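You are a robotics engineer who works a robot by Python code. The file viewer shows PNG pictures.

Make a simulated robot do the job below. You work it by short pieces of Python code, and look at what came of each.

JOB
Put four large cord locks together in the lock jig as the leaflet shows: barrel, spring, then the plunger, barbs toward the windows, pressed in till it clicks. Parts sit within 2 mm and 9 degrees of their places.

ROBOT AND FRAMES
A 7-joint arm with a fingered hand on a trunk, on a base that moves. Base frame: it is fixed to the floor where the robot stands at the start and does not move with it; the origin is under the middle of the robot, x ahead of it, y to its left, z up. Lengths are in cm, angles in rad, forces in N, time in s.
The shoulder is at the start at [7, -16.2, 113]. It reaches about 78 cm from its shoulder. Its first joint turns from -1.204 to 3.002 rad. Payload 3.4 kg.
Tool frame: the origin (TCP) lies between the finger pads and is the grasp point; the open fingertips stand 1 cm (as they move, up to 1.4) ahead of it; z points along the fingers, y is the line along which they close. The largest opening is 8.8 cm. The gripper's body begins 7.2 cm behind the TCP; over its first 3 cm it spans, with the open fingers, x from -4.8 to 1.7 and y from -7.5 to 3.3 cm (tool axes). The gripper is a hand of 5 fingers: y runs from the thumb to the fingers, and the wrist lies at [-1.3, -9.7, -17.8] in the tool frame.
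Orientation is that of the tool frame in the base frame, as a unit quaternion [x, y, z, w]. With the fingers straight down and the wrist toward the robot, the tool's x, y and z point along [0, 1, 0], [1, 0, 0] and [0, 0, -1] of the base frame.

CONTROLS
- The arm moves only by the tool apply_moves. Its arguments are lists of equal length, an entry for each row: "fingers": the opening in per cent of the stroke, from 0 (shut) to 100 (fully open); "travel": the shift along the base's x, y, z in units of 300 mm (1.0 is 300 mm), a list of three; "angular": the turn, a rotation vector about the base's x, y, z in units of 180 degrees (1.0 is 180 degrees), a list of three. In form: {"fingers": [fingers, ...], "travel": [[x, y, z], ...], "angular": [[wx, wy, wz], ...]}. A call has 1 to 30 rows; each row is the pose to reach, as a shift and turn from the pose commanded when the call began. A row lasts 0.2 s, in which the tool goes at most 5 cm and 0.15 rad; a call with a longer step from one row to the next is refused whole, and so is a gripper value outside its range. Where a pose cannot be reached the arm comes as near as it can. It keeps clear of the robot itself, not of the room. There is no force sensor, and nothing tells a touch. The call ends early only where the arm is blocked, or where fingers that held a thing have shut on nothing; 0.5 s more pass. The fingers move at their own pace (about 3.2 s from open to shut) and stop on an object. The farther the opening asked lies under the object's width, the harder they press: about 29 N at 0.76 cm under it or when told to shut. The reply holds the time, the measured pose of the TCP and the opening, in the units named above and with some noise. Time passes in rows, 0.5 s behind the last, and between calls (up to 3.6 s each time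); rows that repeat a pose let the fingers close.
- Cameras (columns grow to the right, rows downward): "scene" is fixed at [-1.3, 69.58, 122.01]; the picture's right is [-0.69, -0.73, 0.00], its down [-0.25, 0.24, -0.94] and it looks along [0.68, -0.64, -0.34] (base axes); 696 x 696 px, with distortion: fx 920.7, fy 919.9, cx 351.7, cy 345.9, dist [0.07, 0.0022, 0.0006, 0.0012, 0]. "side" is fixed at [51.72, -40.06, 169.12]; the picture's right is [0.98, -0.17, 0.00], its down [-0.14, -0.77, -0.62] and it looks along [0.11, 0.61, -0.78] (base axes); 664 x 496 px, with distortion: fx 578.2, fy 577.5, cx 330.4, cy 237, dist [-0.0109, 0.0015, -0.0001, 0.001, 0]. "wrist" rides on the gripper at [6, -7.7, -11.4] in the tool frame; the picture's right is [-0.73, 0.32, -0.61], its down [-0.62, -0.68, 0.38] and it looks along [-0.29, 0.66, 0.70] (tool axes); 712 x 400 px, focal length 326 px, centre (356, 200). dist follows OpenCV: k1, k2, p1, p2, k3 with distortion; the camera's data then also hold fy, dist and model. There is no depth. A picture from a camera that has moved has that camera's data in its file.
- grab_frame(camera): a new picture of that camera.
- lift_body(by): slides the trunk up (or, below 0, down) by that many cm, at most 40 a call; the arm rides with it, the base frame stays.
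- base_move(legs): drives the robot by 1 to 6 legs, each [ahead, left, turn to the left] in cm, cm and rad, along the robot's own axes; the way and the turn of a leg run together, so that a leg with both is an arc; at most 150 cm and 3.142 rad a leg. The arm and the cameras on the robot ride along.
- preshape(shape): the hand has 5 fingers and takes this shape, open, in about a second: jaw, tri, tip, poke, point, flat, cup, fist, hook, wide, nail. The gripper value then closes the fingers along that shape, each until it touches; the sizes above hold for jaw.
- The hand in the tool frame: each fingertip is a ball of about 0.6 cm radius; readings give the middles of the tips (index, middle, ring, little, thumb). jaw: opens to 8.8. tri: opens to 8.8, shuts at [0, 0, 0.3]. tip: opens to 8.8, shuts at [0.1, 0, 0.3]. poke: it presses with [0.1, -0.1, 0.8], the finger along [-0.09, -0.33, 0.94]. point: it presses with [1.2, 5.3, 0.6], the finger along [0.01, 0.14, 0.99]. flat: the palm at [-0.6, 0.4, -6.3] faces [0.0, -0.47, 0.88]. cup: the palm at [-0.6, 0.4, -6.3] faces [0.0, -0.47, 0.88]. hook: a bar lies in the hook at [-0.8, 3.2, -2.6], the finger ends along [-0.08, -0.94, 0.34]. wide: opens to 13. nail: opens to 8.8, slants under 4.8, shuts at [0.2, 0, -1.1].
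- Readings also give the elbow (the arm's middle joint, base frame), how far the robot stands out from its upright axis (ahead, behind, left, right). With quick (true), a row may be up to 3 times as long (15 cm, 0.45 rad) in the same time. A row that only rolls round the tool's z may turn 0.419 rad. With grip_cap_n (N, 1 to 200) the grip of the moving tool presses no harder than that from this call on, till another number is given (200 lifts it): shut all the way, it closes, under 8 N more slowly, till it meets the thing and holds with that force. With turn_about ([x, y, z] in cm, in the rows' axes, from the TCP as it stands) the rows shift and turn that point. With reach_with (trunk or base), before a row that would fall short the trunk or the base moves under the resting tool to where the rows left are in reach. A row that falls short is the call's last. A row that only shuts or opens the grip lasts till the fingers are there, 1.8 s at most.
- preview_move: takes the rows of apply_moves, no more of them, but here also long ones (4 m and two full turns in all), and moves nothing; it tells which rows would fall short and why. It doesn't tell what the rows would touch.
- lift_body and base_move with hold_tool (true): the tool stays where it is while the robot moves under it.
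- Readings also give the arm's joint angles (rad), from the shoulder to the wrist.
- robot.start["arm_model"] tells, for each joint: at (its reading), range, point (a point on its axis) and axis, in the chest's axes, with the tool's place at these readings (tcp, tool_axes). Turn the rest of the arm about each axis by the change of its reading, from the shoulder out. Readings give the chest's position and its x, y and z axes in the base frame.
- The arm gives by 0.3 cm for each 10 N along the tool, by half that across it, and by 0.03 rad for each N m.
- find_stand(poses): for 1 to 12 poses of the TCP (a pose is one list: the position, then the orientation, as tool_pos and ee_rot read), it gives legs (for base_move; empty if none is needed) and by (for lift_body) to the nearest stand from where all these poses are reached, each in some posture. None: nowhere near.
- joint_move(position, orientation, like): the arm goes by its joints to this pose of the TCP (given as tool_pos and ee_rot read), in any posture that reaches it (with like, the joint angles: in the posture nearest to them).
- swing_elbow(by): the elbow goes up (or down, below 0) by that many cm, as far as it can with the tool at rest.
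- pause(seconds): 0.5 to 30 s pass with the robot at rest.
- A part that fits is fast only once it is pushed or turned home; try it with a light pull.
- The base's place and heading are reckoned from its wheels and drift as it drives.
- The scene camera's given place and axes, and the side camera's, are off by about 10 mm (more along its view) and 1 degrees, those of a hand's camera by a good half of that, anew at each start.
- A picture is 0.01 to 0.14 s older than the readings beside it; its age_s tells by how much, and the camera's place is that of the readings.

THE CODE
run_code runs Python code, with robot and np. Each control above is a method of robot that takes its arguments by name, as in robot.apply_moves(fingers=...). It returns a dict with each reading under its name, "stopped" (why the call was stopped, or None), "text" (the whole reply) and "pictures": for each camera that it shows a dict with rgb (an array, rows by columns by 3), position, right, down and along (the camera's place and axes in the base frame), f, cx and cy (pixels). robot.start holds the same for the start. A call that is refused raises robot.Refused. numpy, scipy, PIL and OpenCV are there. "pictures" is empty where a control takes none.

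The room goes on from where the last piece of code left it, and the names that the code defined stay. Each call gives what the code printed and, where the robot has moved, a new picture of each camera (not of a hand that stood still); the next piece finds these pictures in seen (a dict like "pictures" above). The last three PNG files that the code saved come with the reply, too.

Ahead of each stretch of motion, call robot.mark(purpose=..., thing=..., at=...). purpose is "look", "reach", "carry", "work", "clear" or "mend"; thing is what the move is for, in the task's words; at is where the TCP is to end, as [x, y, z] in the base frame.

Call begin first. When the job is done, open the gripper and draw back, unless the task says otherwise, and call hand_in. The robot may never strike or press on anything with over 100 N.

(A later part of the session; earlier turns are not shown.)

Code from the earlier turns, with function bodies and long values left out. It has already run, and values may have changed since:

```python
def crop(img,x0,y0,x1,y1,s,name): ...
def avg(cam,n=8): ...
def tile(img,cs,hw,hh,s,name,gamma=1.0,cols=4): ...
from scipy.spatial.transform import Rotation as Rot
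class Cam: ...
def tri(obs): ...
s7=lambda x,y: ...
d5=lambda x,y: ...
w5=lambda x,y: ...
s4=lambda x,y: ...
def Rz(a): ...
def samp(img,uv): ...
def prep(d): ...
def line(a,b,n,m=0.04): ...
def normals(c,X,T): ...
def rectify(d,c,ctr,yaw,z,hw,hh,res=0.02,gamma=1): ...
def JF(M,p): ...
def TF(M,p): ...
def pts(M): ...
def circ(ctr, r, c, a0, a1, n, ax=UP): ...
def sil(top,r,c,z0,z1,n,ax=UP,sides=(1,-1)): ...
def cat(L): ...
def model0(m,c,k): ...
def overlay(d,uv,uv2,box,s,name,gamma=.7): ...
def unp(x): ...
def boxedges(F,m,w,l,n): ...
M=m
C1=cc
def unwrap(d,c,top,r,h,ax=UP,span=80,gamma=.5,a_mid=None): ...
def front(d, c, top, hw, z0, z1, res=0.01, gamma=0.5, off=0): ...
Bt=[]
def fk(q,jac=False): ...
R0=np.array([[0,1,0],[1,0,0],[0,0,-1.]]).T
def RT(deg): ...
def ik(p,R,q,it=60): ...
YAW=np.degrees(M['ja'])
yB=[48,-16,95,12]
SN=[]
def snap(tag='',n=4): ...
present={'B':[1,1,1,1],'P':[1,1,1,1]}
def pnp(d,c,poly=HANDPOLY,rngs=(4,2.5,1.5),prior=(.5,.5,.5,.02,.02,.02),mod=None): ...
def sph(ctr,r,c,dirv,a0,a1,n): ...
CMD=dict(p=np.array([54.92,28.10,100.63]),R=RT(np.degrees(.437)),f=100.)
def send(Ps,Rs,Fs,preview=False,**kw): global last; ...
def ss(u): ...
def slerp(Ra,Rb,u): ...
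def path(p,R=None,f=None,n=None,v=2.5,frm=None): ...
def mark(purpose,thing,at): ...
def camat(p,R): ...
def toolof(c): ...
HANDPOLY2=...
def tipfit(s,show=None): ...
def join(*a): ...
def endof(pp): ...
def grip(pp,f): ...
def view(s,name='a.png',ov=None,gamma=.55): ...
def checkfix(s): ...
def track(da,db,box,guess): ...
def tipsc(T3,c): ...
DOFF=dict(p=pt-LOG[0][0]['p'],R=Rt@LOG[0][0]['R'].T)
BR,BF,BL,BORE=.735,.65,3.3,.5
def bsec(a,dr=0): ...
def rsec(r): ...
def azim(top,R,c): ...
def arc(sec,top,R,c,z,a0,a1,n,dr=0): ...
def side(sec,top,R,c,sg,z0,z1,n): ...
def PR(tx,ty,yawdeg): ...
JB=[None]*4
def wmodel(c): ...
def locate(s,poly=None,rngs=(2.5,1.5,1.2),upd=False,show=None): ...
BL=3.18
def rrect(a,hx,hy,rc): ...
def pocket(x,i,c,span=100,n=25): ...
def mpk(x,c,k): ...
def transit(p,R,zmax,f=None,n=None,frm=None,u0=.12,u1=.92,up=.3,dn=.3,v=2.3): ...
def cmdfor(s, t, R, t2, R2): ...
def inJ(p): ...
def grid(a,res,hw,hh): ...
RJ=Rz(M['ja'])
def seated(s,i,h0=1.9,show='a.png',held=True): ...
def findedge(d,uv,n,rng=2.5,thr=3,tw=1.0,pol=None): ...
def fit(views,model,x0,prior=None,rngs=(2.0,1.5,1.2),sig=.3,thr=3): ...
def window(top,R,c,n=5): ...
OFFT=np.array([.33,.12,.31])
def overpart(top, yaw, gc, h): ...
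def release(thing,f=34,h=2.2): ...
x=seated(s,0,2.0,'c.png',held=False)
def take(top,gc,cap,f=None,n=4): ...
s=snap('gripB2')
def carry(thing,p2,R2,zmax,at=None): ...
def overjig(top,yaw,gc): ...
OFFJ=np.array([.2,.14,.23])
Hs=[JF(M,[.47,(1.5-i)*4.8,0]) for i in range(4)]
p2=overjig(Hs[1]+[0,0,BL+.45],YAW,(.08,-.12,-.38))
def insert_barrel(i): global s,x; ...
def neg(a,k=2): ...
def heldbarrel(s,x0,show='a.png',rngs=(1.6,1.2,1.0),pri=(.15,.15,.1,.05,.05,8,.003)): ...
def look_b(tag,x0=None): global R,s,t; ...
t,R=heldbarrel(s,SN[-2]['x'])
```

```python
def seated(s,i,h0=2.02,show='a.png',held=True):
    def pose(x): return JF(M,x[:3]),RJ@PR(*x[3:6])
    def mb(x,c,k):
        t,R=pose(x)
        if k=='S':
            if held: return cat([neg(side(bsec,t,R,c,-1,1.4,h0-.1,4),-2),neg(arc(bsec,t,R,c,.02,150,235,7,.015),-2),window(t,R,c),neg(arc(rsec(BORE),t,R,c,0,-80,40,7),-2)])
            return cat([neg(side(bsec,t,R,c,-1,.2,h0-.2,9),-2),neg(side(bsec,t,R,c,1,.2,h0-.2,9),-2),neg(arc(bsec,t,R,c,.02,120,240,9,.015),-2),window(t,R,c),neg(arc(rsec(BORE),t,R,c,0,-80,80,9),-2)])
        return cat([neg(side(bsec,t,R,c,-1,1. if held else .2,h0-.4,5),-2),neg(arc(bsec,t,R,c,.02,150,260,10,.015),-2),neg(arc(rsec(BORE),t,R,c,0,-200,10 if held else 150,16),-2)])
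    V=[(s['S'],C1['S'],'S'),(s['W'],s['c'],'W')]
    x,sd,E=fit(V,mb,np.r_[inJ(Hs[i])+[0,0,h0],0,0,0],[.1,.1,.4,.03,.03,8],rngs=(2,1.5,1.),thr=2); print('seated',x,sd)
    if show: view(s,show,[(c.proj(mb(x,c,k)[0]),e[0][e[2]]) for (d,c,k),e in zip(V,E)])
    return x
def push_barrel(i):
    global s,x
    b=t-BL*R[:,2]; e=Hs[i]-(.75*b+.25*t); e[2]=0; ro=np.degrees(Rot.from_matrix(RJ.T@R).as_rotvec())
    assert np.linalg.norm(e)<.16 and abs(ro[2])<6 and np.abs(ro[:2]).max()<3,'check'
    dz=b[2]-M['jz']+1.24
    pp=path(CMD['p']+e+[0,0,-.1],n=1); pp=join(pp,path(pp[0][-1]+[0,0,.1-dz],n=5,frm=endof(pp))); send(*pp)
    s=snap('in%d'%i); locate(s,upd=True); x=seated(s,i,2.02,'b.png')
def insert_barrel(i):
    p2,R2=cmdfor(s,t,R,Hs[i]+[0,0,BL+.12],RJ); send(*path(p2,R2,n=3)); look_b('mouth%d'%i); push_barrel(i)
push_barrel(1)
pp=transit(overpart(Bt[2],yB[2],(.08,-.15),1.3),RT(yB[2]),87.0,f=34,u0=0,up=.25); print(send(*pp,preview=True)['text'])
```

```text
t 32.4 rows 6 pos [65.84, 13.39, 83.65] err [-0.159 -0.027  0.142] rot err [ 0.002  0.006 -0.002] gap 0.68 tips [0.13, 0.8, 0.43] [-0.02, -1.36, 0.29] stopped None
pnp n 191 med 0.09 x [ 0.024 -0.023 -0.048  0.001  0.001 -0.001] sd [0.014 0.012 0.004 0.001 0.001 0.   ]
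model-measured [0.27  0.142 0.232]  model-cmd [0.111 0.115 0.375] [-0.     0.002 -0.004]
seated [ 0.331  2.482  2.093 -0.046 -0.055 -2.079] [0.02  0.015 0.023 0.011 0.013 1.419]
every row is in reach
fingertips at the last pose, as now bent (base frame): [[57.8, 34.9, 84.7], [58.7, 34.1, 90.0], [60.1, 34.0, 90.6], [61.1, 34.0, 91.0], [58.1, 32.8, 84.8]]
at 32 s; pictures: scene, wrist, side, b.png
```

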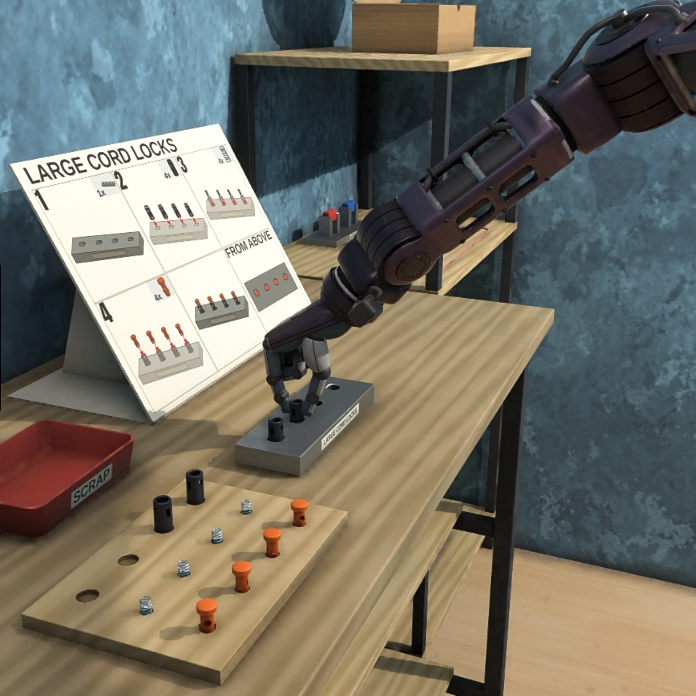

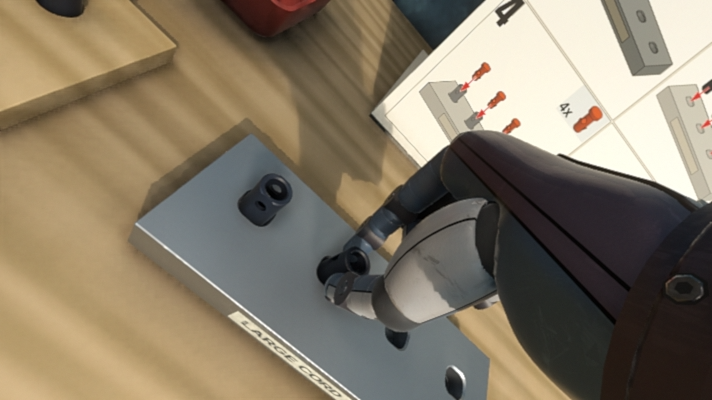

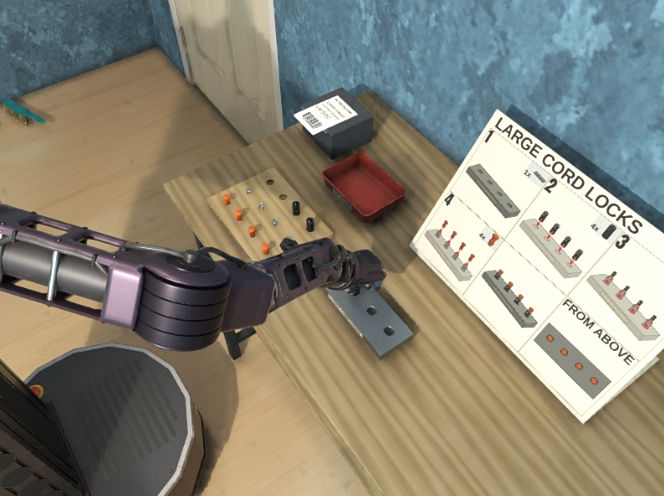

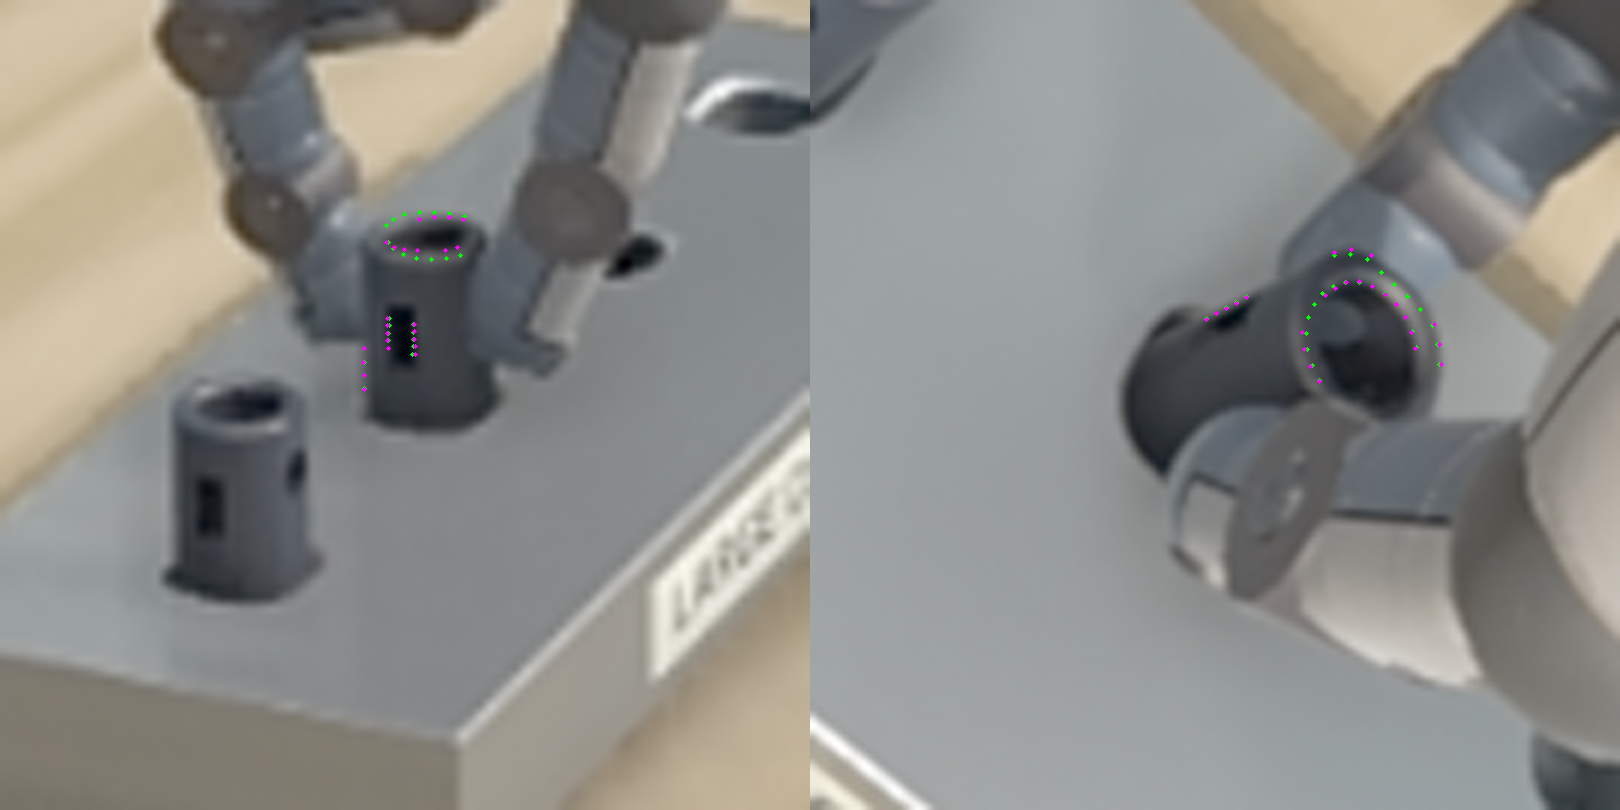

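```python
ORD=['first','second','third','fourth']
def after_barrel(i):
    global s,x
    release(ORD[i]+' barrel')
    s=snap('rel%d'%i); locate(s,HANDPOLY2,upd=True); x=seated(s,i,2.02,'c.png',held=False)
    assert abs(x[2]-2.02)<.15
    JB[i]=JF(M,x[:3])
def reach(thing,top,yaw,gc,h=1.3,f=34,zmax=87.0,poly=HANDPOLY2,R=None):
    global s
    pp=transit(overpart(top,yaw,gc,h),RT(yaw) if R is None else R,zmax,f=f,u0=0,up=.25); pv=send(*pp,preview=True)['text']; assert pv.startswith('every row'),pv
    mark('reach',thing,overpart(top,yaw,gc,gc[2])); r=send(*pp); print(r['joint angles'])
    DOFF.update(p=OFFT,R=np.eye(3))
    s=snap('over '+thing); locate(s,poly,rngs=(4,2.5,1.5,1.2),upd=True,show='b.png'); print('top in tool',s['Rt'].T@(top-s['pt']))
OFFT=np.array([.32,.15,.31]); GB=(.08,-.14,-.32)
after_barrel(1); reach('third barrel',Bt[2],yB[2],GB); tipfit(s,'a.png')
```

```text
t 34.5 rows 4 pos [65.86, 13.29, 85.65] err [-0.139 -0.127 -0.058] rot err [ 0.001  0.009 -0.002] gap 2.94 tips [0.03, 2.19, 0.32] [-0.05, -2.23, 0.35] stopped None
pnp n 225 med 0.081 x [-0.094  0.074  0.075 -0.    -0.     0.001] sd [0.016 0.013 0.004 0.001 0.001 0.   ]
model-measured [0.227 0.229 0.295]  model-cmd [0.088 0.102 0.238] [-0.001  0.002 -0.003]
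seated [ 0.366  2.415  2.022 -0.002 -0.004  4.162] [0.011 0.011 0.014 0.012 0.01  1.086]
t 37.7 rows 14 pos [57.97, 34.24, 85.18] err [-0.111  0.063  0.12 ] rot err [ 0.002  0.002 -0.001] gap 2.94 tips [0.03, 2.19, 0.32] [-0.05, -2.23, 0.35] stopped None
[1.288, 0.543, -1.723, 1.047, 2.091, -0.754, -1.026]
pnp n 239 med 0.10200000000000001 x [ 0.063  0.078 -0.077 -0.001  0.001 -0.007] sd [0.013 0.011 0.006 0.    0.001 0.   ]
model-measured [0.476 0.017 0.241]  model-cmd [0.365 0.08  0.361] [ 0.002  0.006 -0.004]
top in tool [ 0.111 -0.071  1.352]
tips [-0.128  0.038  0.11   0.027  0.122 -0.033  0.556  0.633] sd [0.007 0.015 0.013 0.018 0.041 0.021 0.01  0.036]
at 38 s; pictures: scene, wrist, side, c.png, b.png, a.png
```

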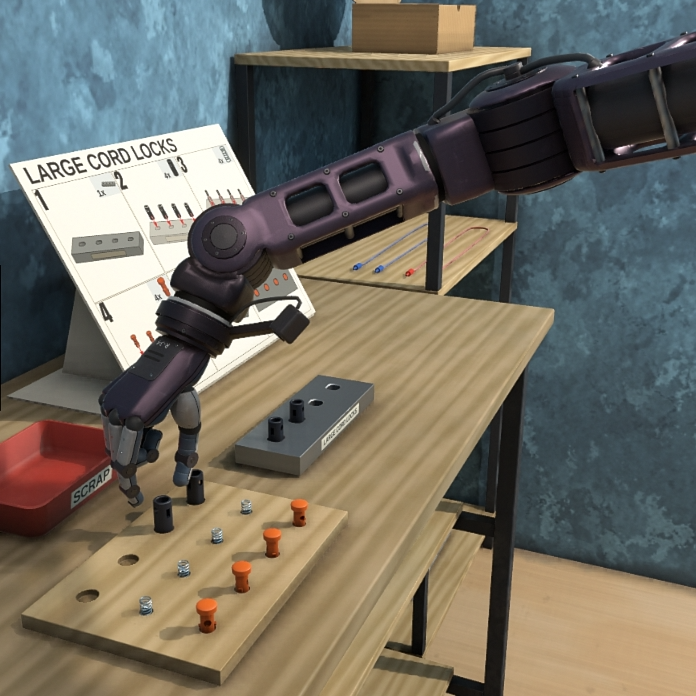

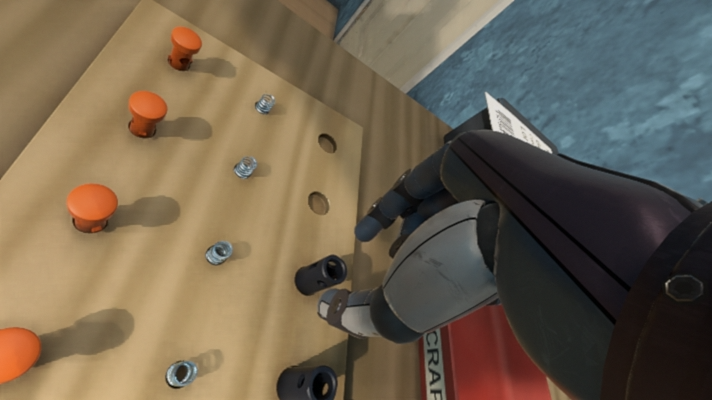

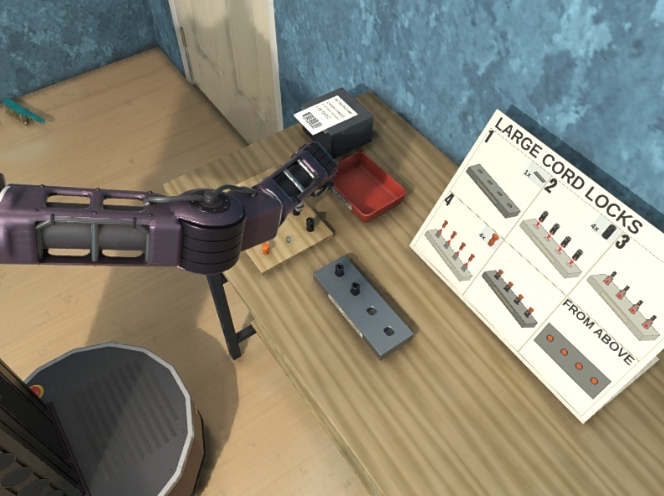

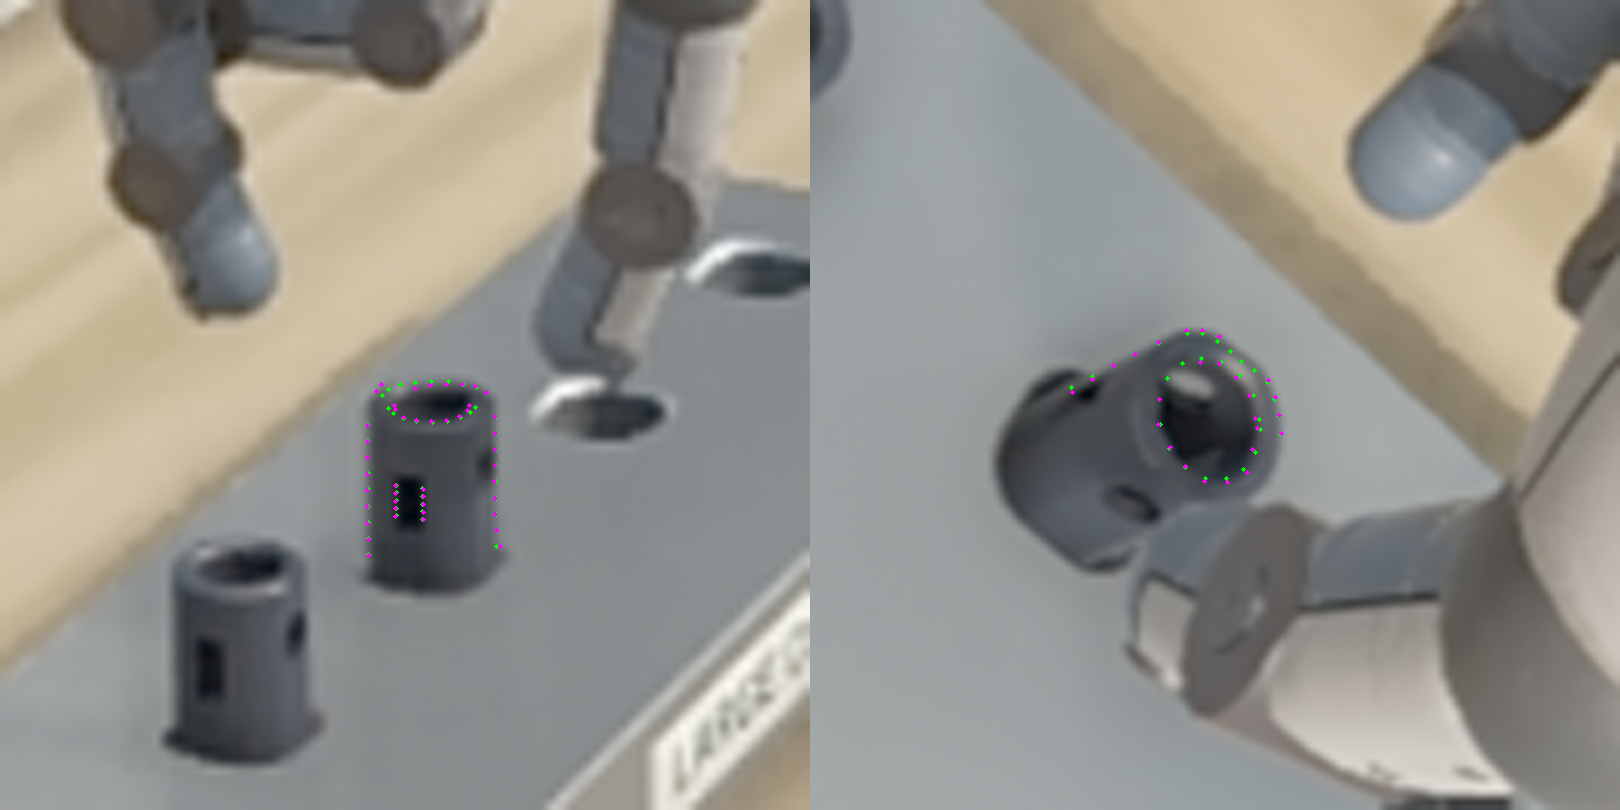

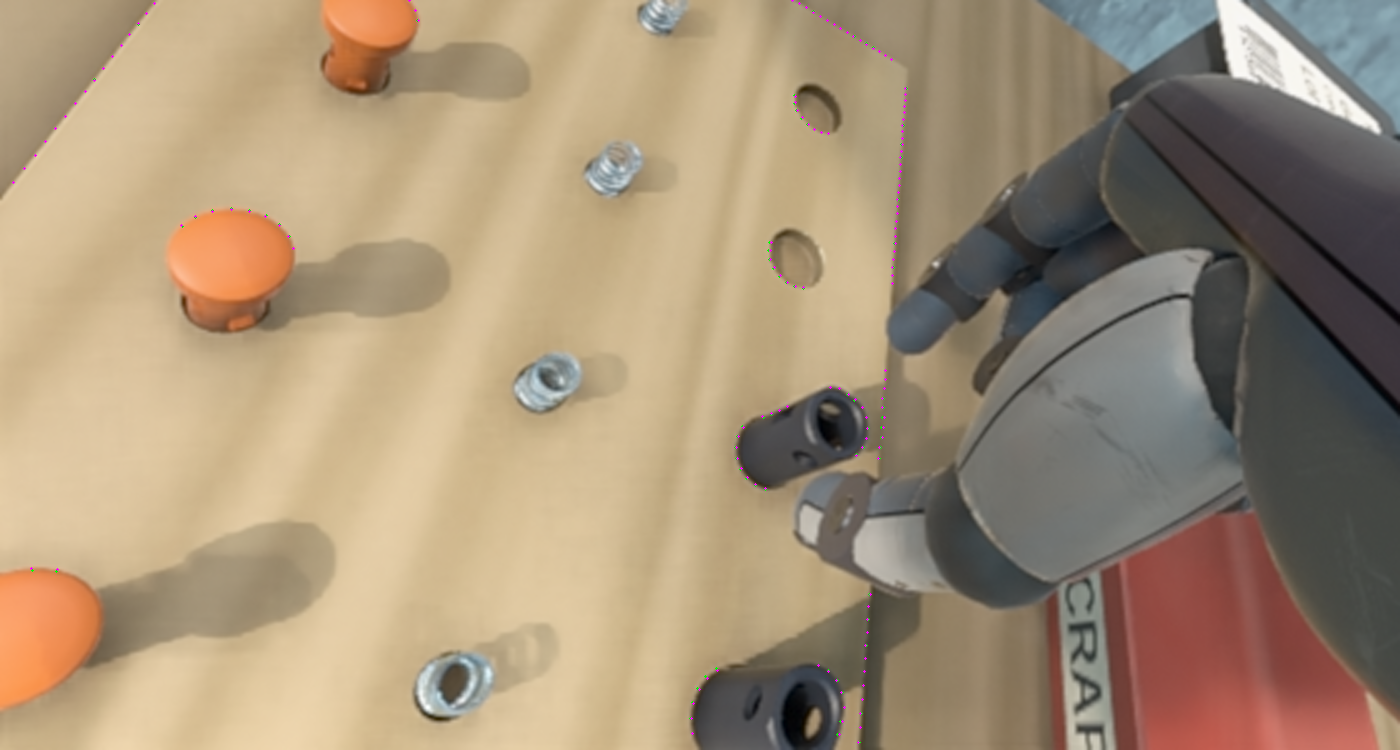

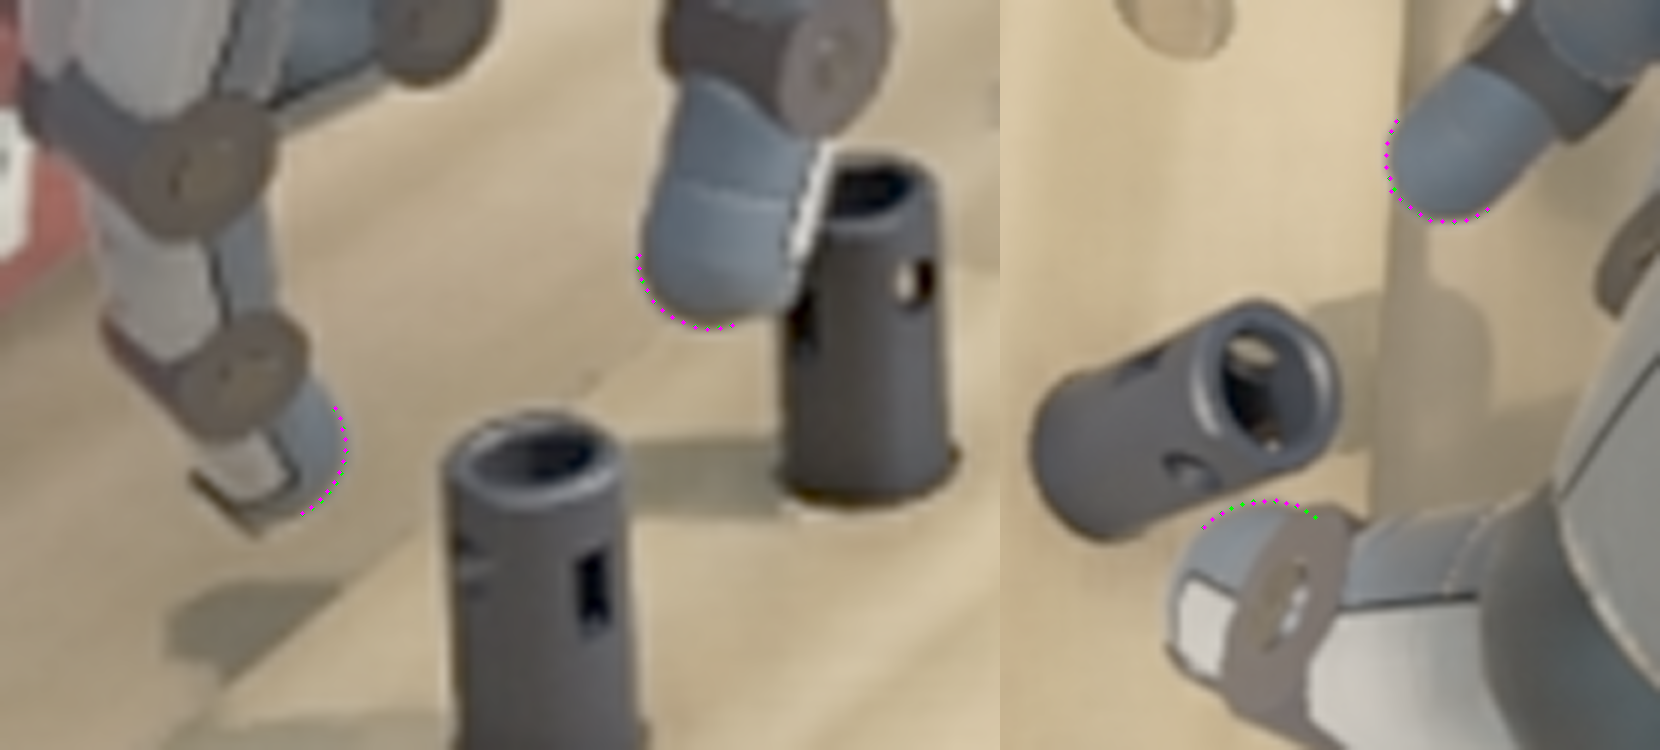

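```python
sP=s
Hs=[JF(M,[.43,(1.5-i)*4.8+.01,0]) for i in range(4)]
def fetch_barrel(i):
    r=take(Bt[i],(.06,-.14,-.32),7); present['B'][i]=0
    tp=np.array(r['fingertips']); assert 1.8<tp[0,1]-tp[4,1]<2.7
    p2=overjig(Hs[i]+[0,0,BL+.5],YAW+2,(.11,-.2,-.46))
    carry(ORD[i]+' barrel',p2,RT(YAW+2),88.3,p2-[0,0,1.7])
    DOFF.update(p=OFFJ,R=np.eye(3)); look_b('overH%d'%i,[-.19,.11,.46,-.005,.035,-2,BL])
OFFJ=np.array([.12,.11,.3])
fetch_barrel(2)
```

```text
t 40.6 rows 5 pos [57.84, 34.14, 83.4] err [-0.175 -0.105  0.012] rot err [ 0.002  0.    -0.001] gap 0.71 tips [0.09, 0.76, 0.37] [0.02, -1.33, 0.33] stopped None
t 45.1 rows 20 pos [67.89, 8.92, 85.27] err [-0.054 -0.074 -0.018] rot err [ 0.001  0.002 -0.001] gap 0.59 tips [0.04, 0.95, 0.42] [0.07, -1.14, 0.35] stopped None
pnp n 202 med 0.075 x [-0.012  0.087 -0.074 -0.004 -0.003 -0.001] sd [0.023 0.019 0.007 0.001 0.001 0.   ]
model-measured [0.146 0.146 0.376]  model-cmd [0.092 0.071 0.357] [ 0.003 -0.005  0.   ]
barrel in hand [-0.122  0.132  0.41  -0.007 -0.009 -2.243  3.18 ] sd [0.013 0.01  0.013 0.004 0.005 1.149 0.003]
top [ 0.463 -2.389  3.687] bottom [ 0.512 -2.407  0.507] rot [-0.338 -0.881 -0.223]
at 45 s; pictures: scene, wrist, side, a.png
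```

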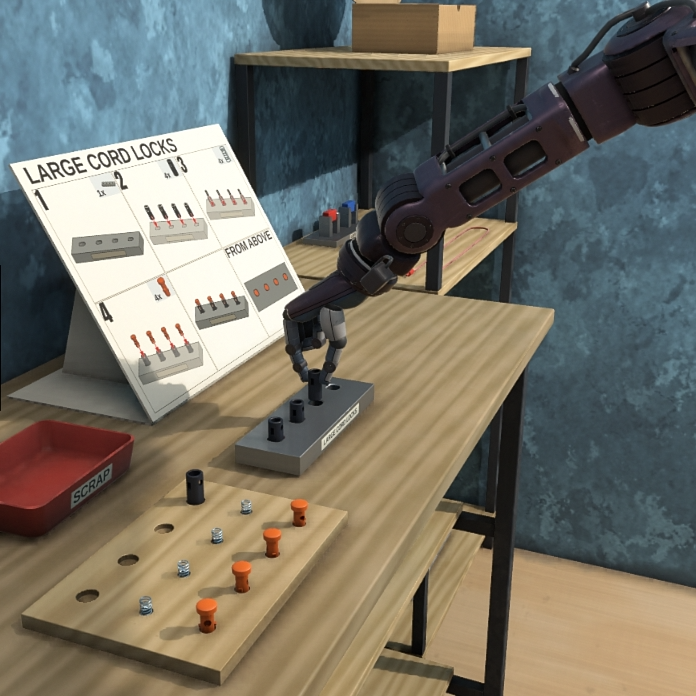

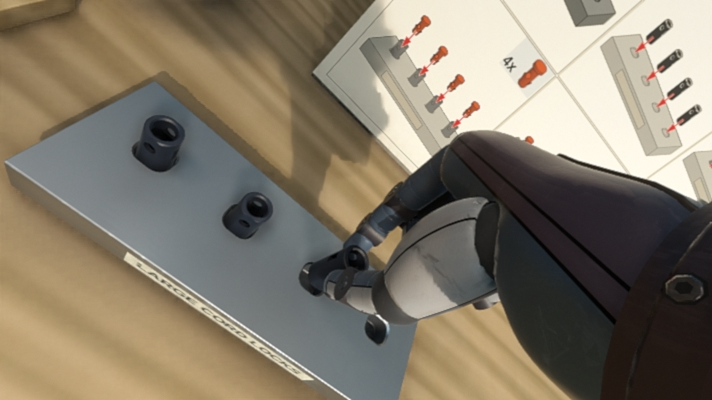

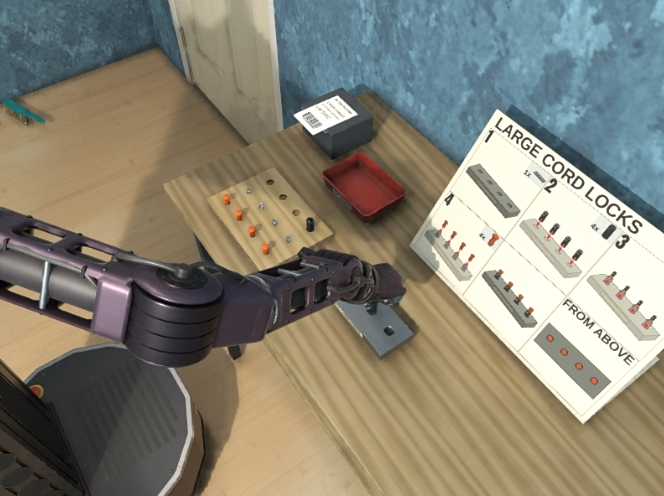

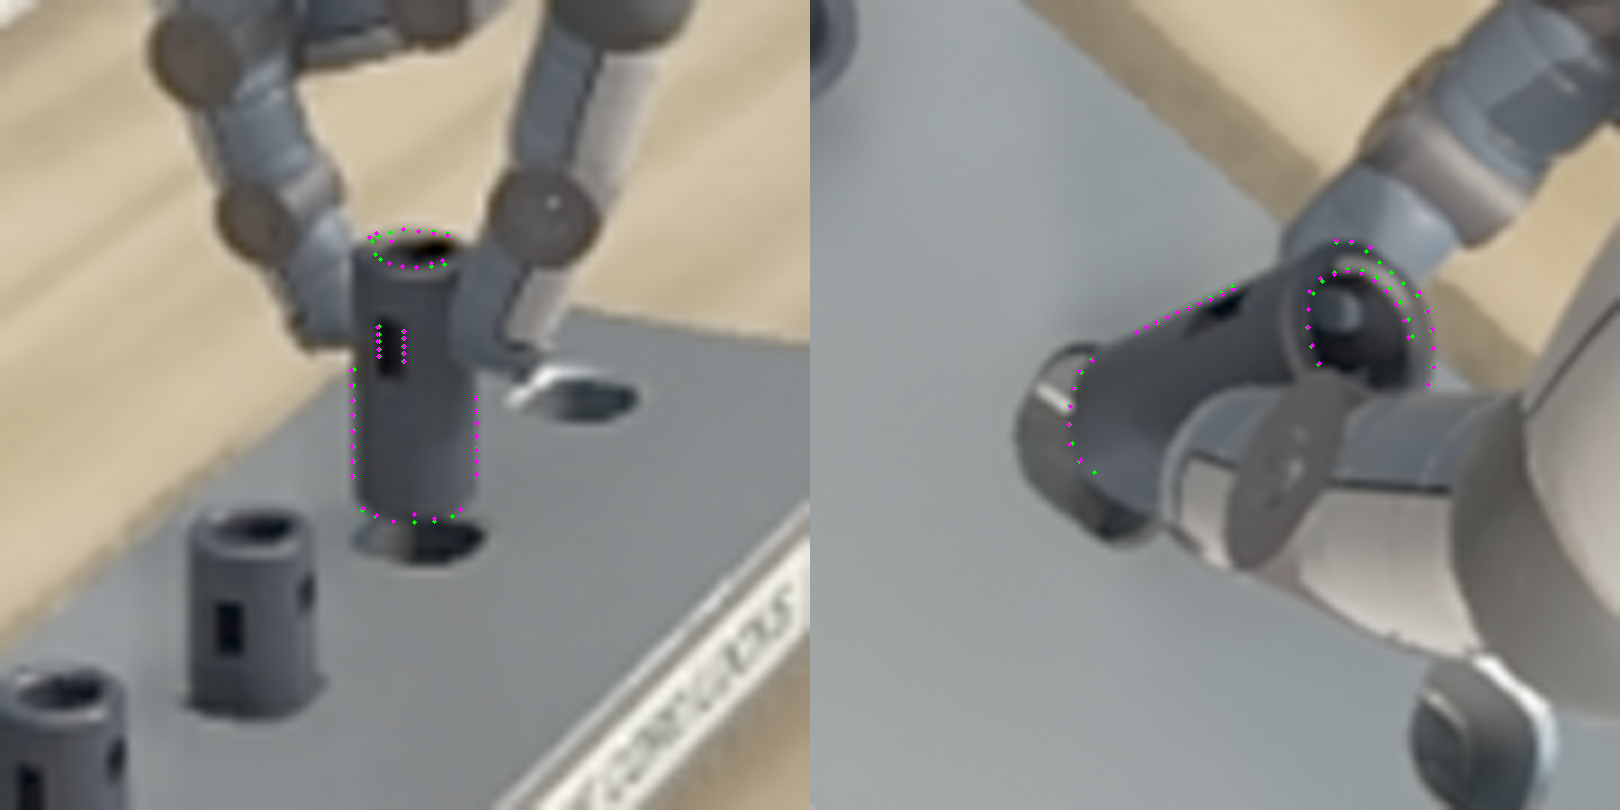

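```python
push_barrel(2)
assert abs(x[2]-2.03)<.15
after_barrel(2); reach('fourth barrel',Bt[3],yB[3],GB); view(s)
```

```text
t 46.7 rows 6 pos [67.69, 8.98, 83.67] err [-0.186  0.003  0.129] rot err [ 0.001  0.002 -0.001] gap 0.59 tips [0.04, 0.83, 0.38] [0.07, -1.14, 0.35] stopped None
pnp n 198 med 0.09 x [ 0.073 -0.028 -0.024  0.     0.001  0.   ] sd [0.019 0.014 0.004 0.001 0.001 0.   ]
model-measured [0.299 0.059 0.287]  model-cmd [0.114 0.062 0.415] [ 0.002 -0.004  0.001]
seated [ 0.416 -2.415  2.027  0.006  0.008  1.839] [0.016 0.011 0.018 0.01  0.011 1.3  ]
t 48.8 rows 4 pos [67.81, 9.0, 85.77] err [-0.066  0.023  0.029] rot err [0.001 0.002 0.002] gap 2.99 tips [0.0, 2.07, 0.36] [0.05, -2.21, 0.26] stopped None
pnp n 223 med 0.108 x [-0.091 -0.046  0.085  0.002 -0.001  0.001] sd [0.019 0.016 0.007 0.001 0.001 0.   ]
model-measured [0.193 0.093 0.291]  model-cmd [0.128 0.116 0.319] [-0.    -0.003  0.   ]
seated [ 0.403 -2.375  2.029 -0.01   0.015  2.257] [0.011 0.01  0.015 0.012 0.01  1.139]
t 51.4 rows 11 pos [60.06, 29.46, 85.14] err [-0.178  0.027  0.062] rot err [0.002 0.006 0.003] gap 2.98 tips [0.0, 2.07, 0.36] [0.05, -2.21, 0.26] stopped None
[1.356, 0.635, -1.883, 1.536, 0.674, -0.997, 1.557]
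pnp n 194 med 0.12 x [ 0.083  0.181 -0.089 -0.006  0.008 -0.001] sd [0.024 0.033 0.015 0.002 0.001 0.001]
model-measured [0.382 0.087 0.242]  model-cmd [0.204 0.114 0.304] [0.008 0.002 0.005]
top in tool [ 0.081 -0.018  1.295]
at 51 s; pictures: scene, wrist, side, c.png, b.png, a.png
```

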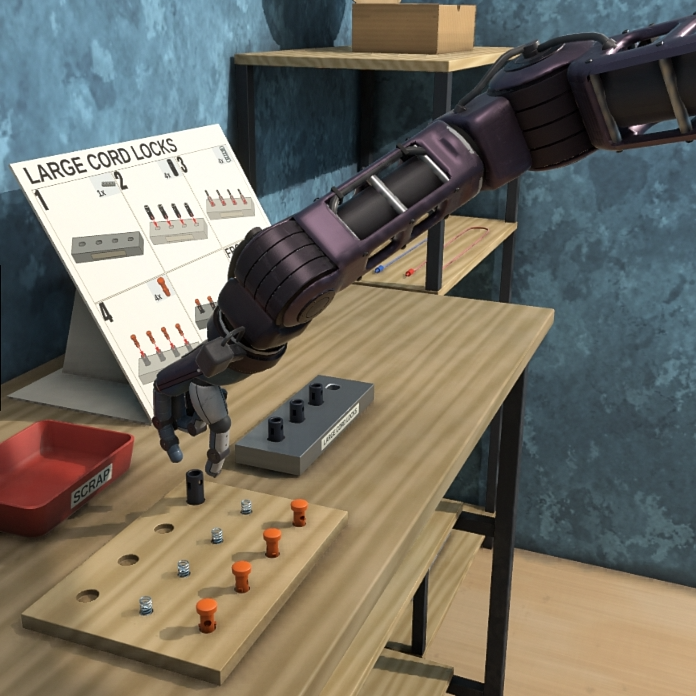

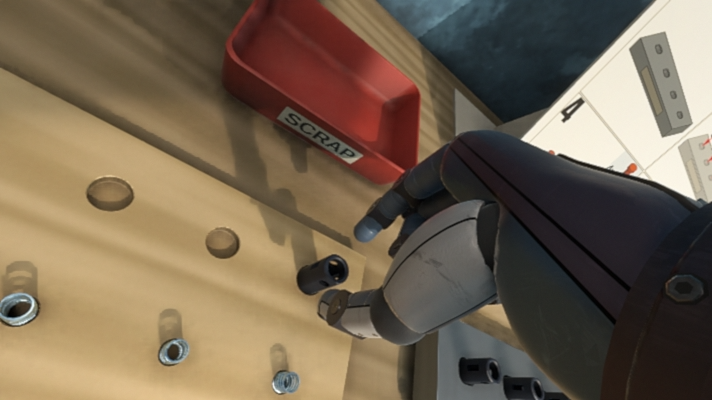

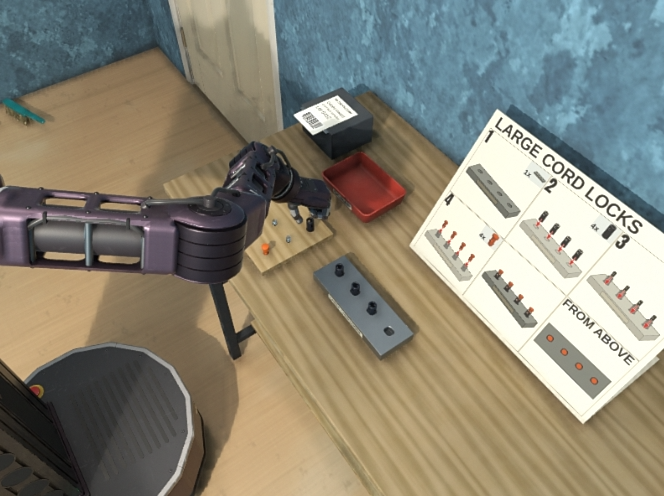

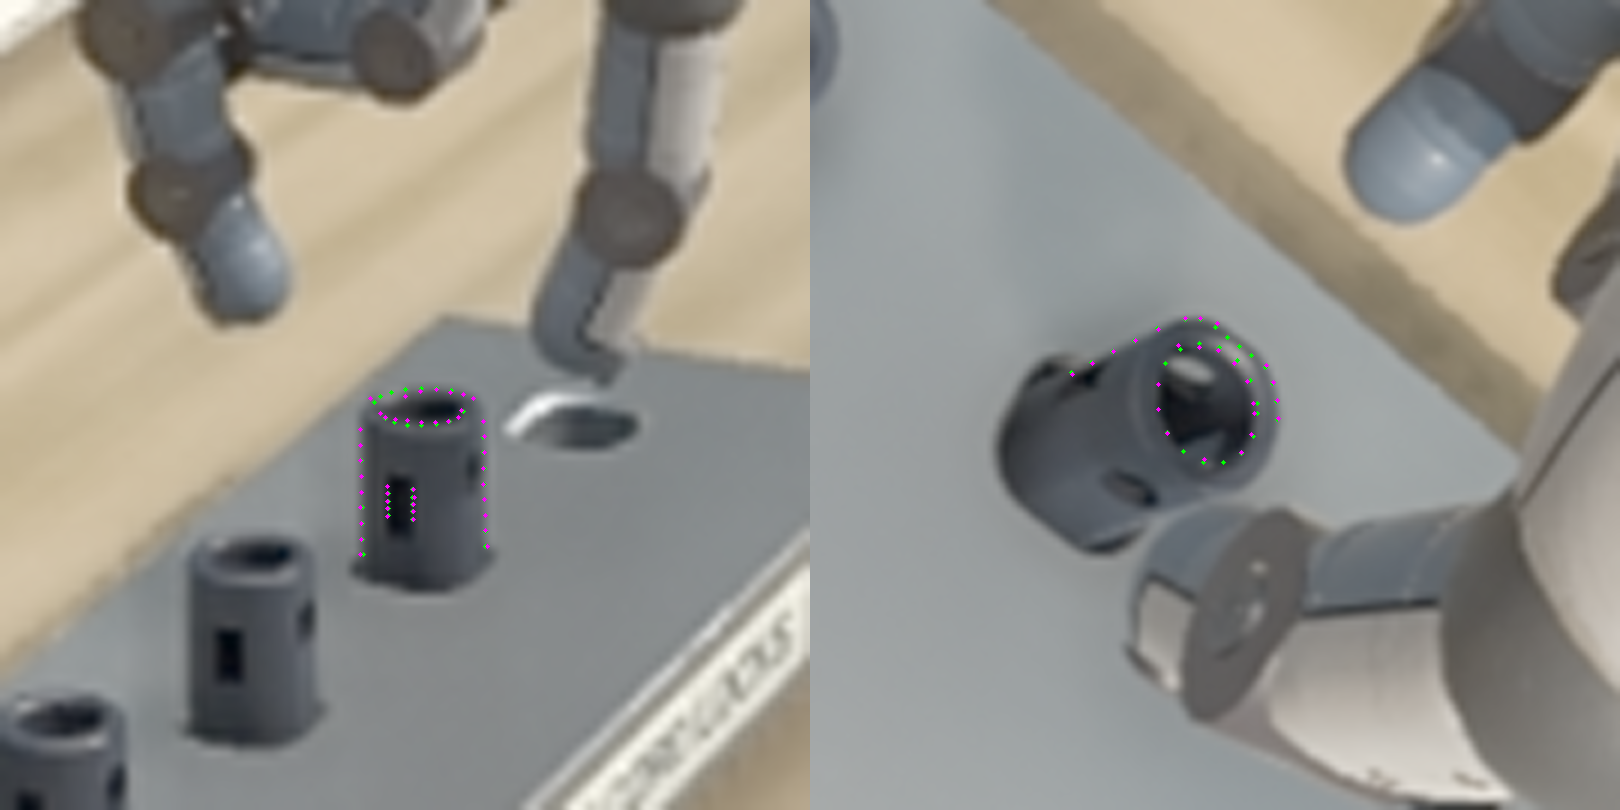

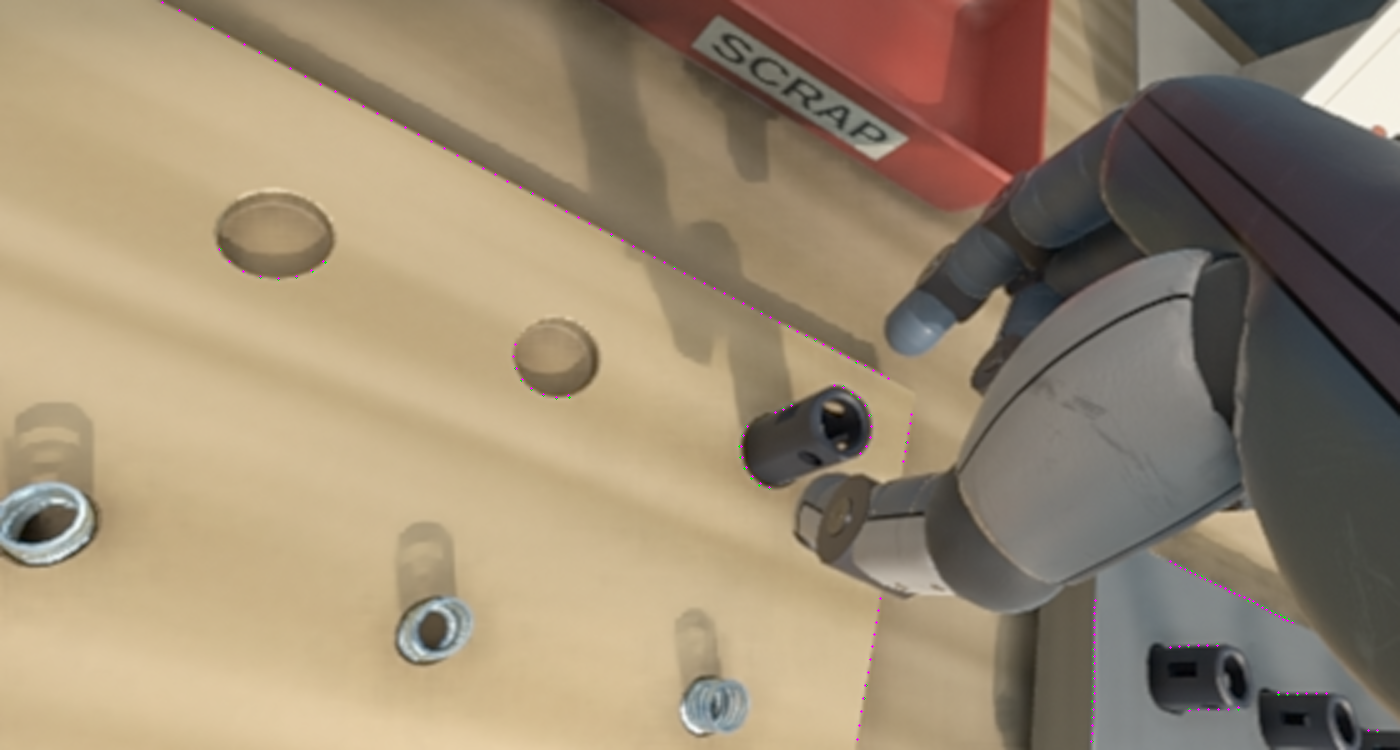

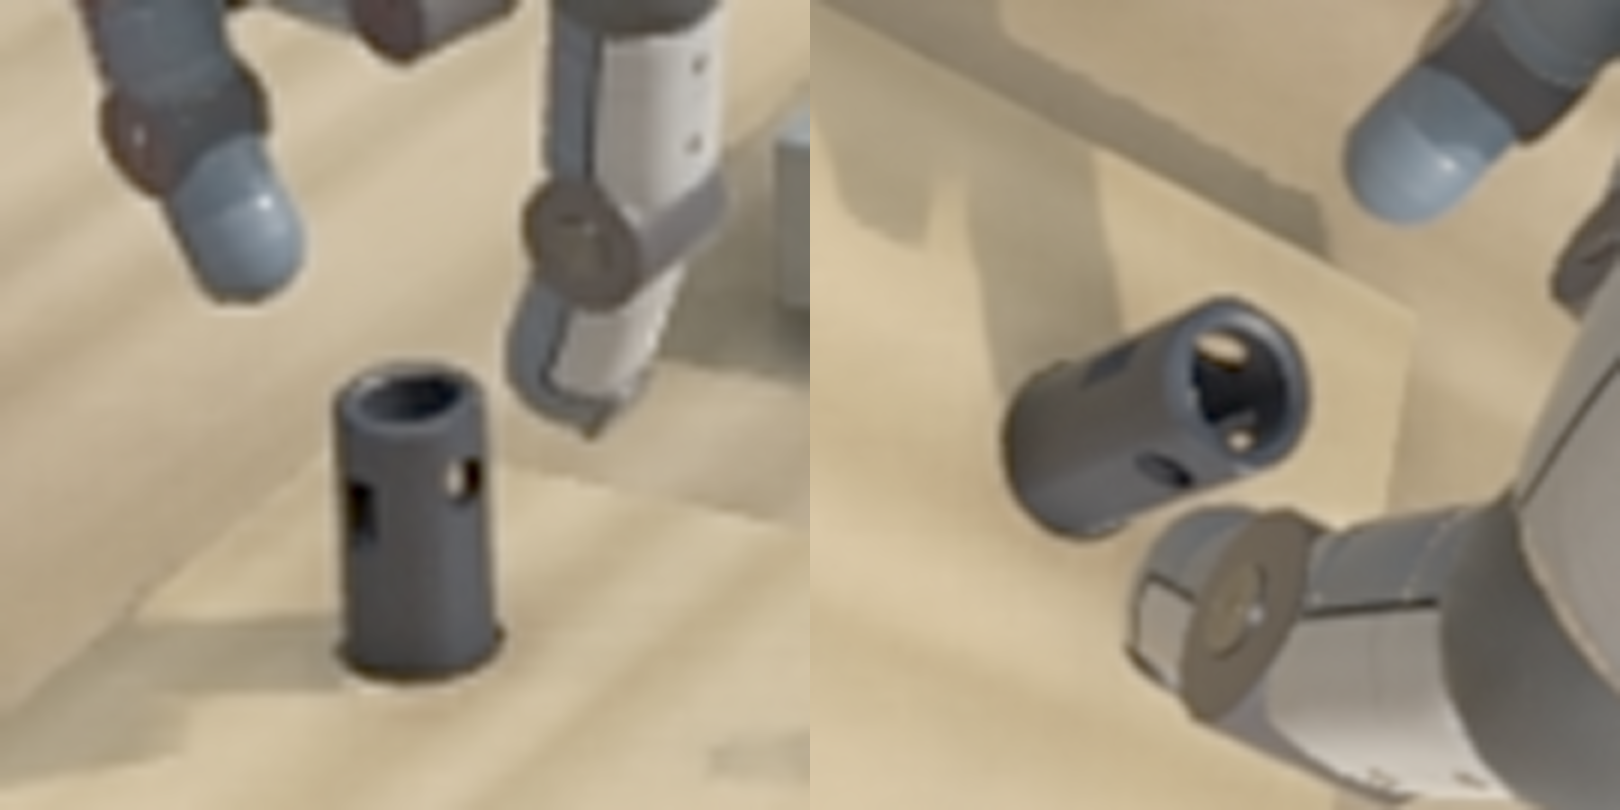

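```python
sB4=s
Hs=[JF(M,[.41,(1.5-i)*4.8+.01,0]) for i in range(4)]
i=3
r=take(Bt[i],(.06,-.14,-.32),7); present['B'][i]=0
tp=np.array(r['fingertips']); assert 1.8<tp[0,1]-tp[4,1]<2.7
OFFJ=np.array([.09,.07,.35])
p2=overjig(Hs[i]+[0,0,BL+.45],YAW+2,(.12,-.16,-.43))
carry('fourth barrel',p2,RT(YAW+2),88.6,p2-[0,0,1.7])
DOFF.update(p=OFFJ,R=np.eye(3)); look_b('overH%d'%i,[-.15,.12,.43,-.005,.015,-2,BL])
```

```text
t 54.3 rows 5 pos [60.24, 29.56, 83.55] err [-0.109  0.068  0.087] rot err [0.002 0.006 0.003] gap 0.71 tips [0.06, 0.85, 0.38] [0.04, -1.29, 0.19] stopped None
t 58.3 rows 18 pos [69.8, 4.6, 85.23] err [-0.118 -0.033  0.012] rot err [-0.002  0.004 -0.002] gap 0.8 tips [0.06, 0.85, 0.38] [0.04, -1.29, 0.19] stopped None
pnp n 189 med 0.129 x [-0.116 -0.039  0.05   0.002 -0.006 -0.002] sd [0.019 0.022 0.009 0.001 0.001 0.   ]
model-measured [0.23  0.127 0.297]  model-cmd [0.112 0.094 0.309] [-0.002 -0.005 -0.005]
barrel in hand [-0.208  0.048  0.366 -0.009  0.023 -0.3    3.179] sd [0.015 0.011 0.017 0.004 0.005 1.354 0.003]
top [ 0.393 -7.249  3.524] bottom [ 0.331 -7.291  0.345] rot [-0.747  1.139  1.423]
at 58 s; pictures: scene, wrist, side, a.png
```

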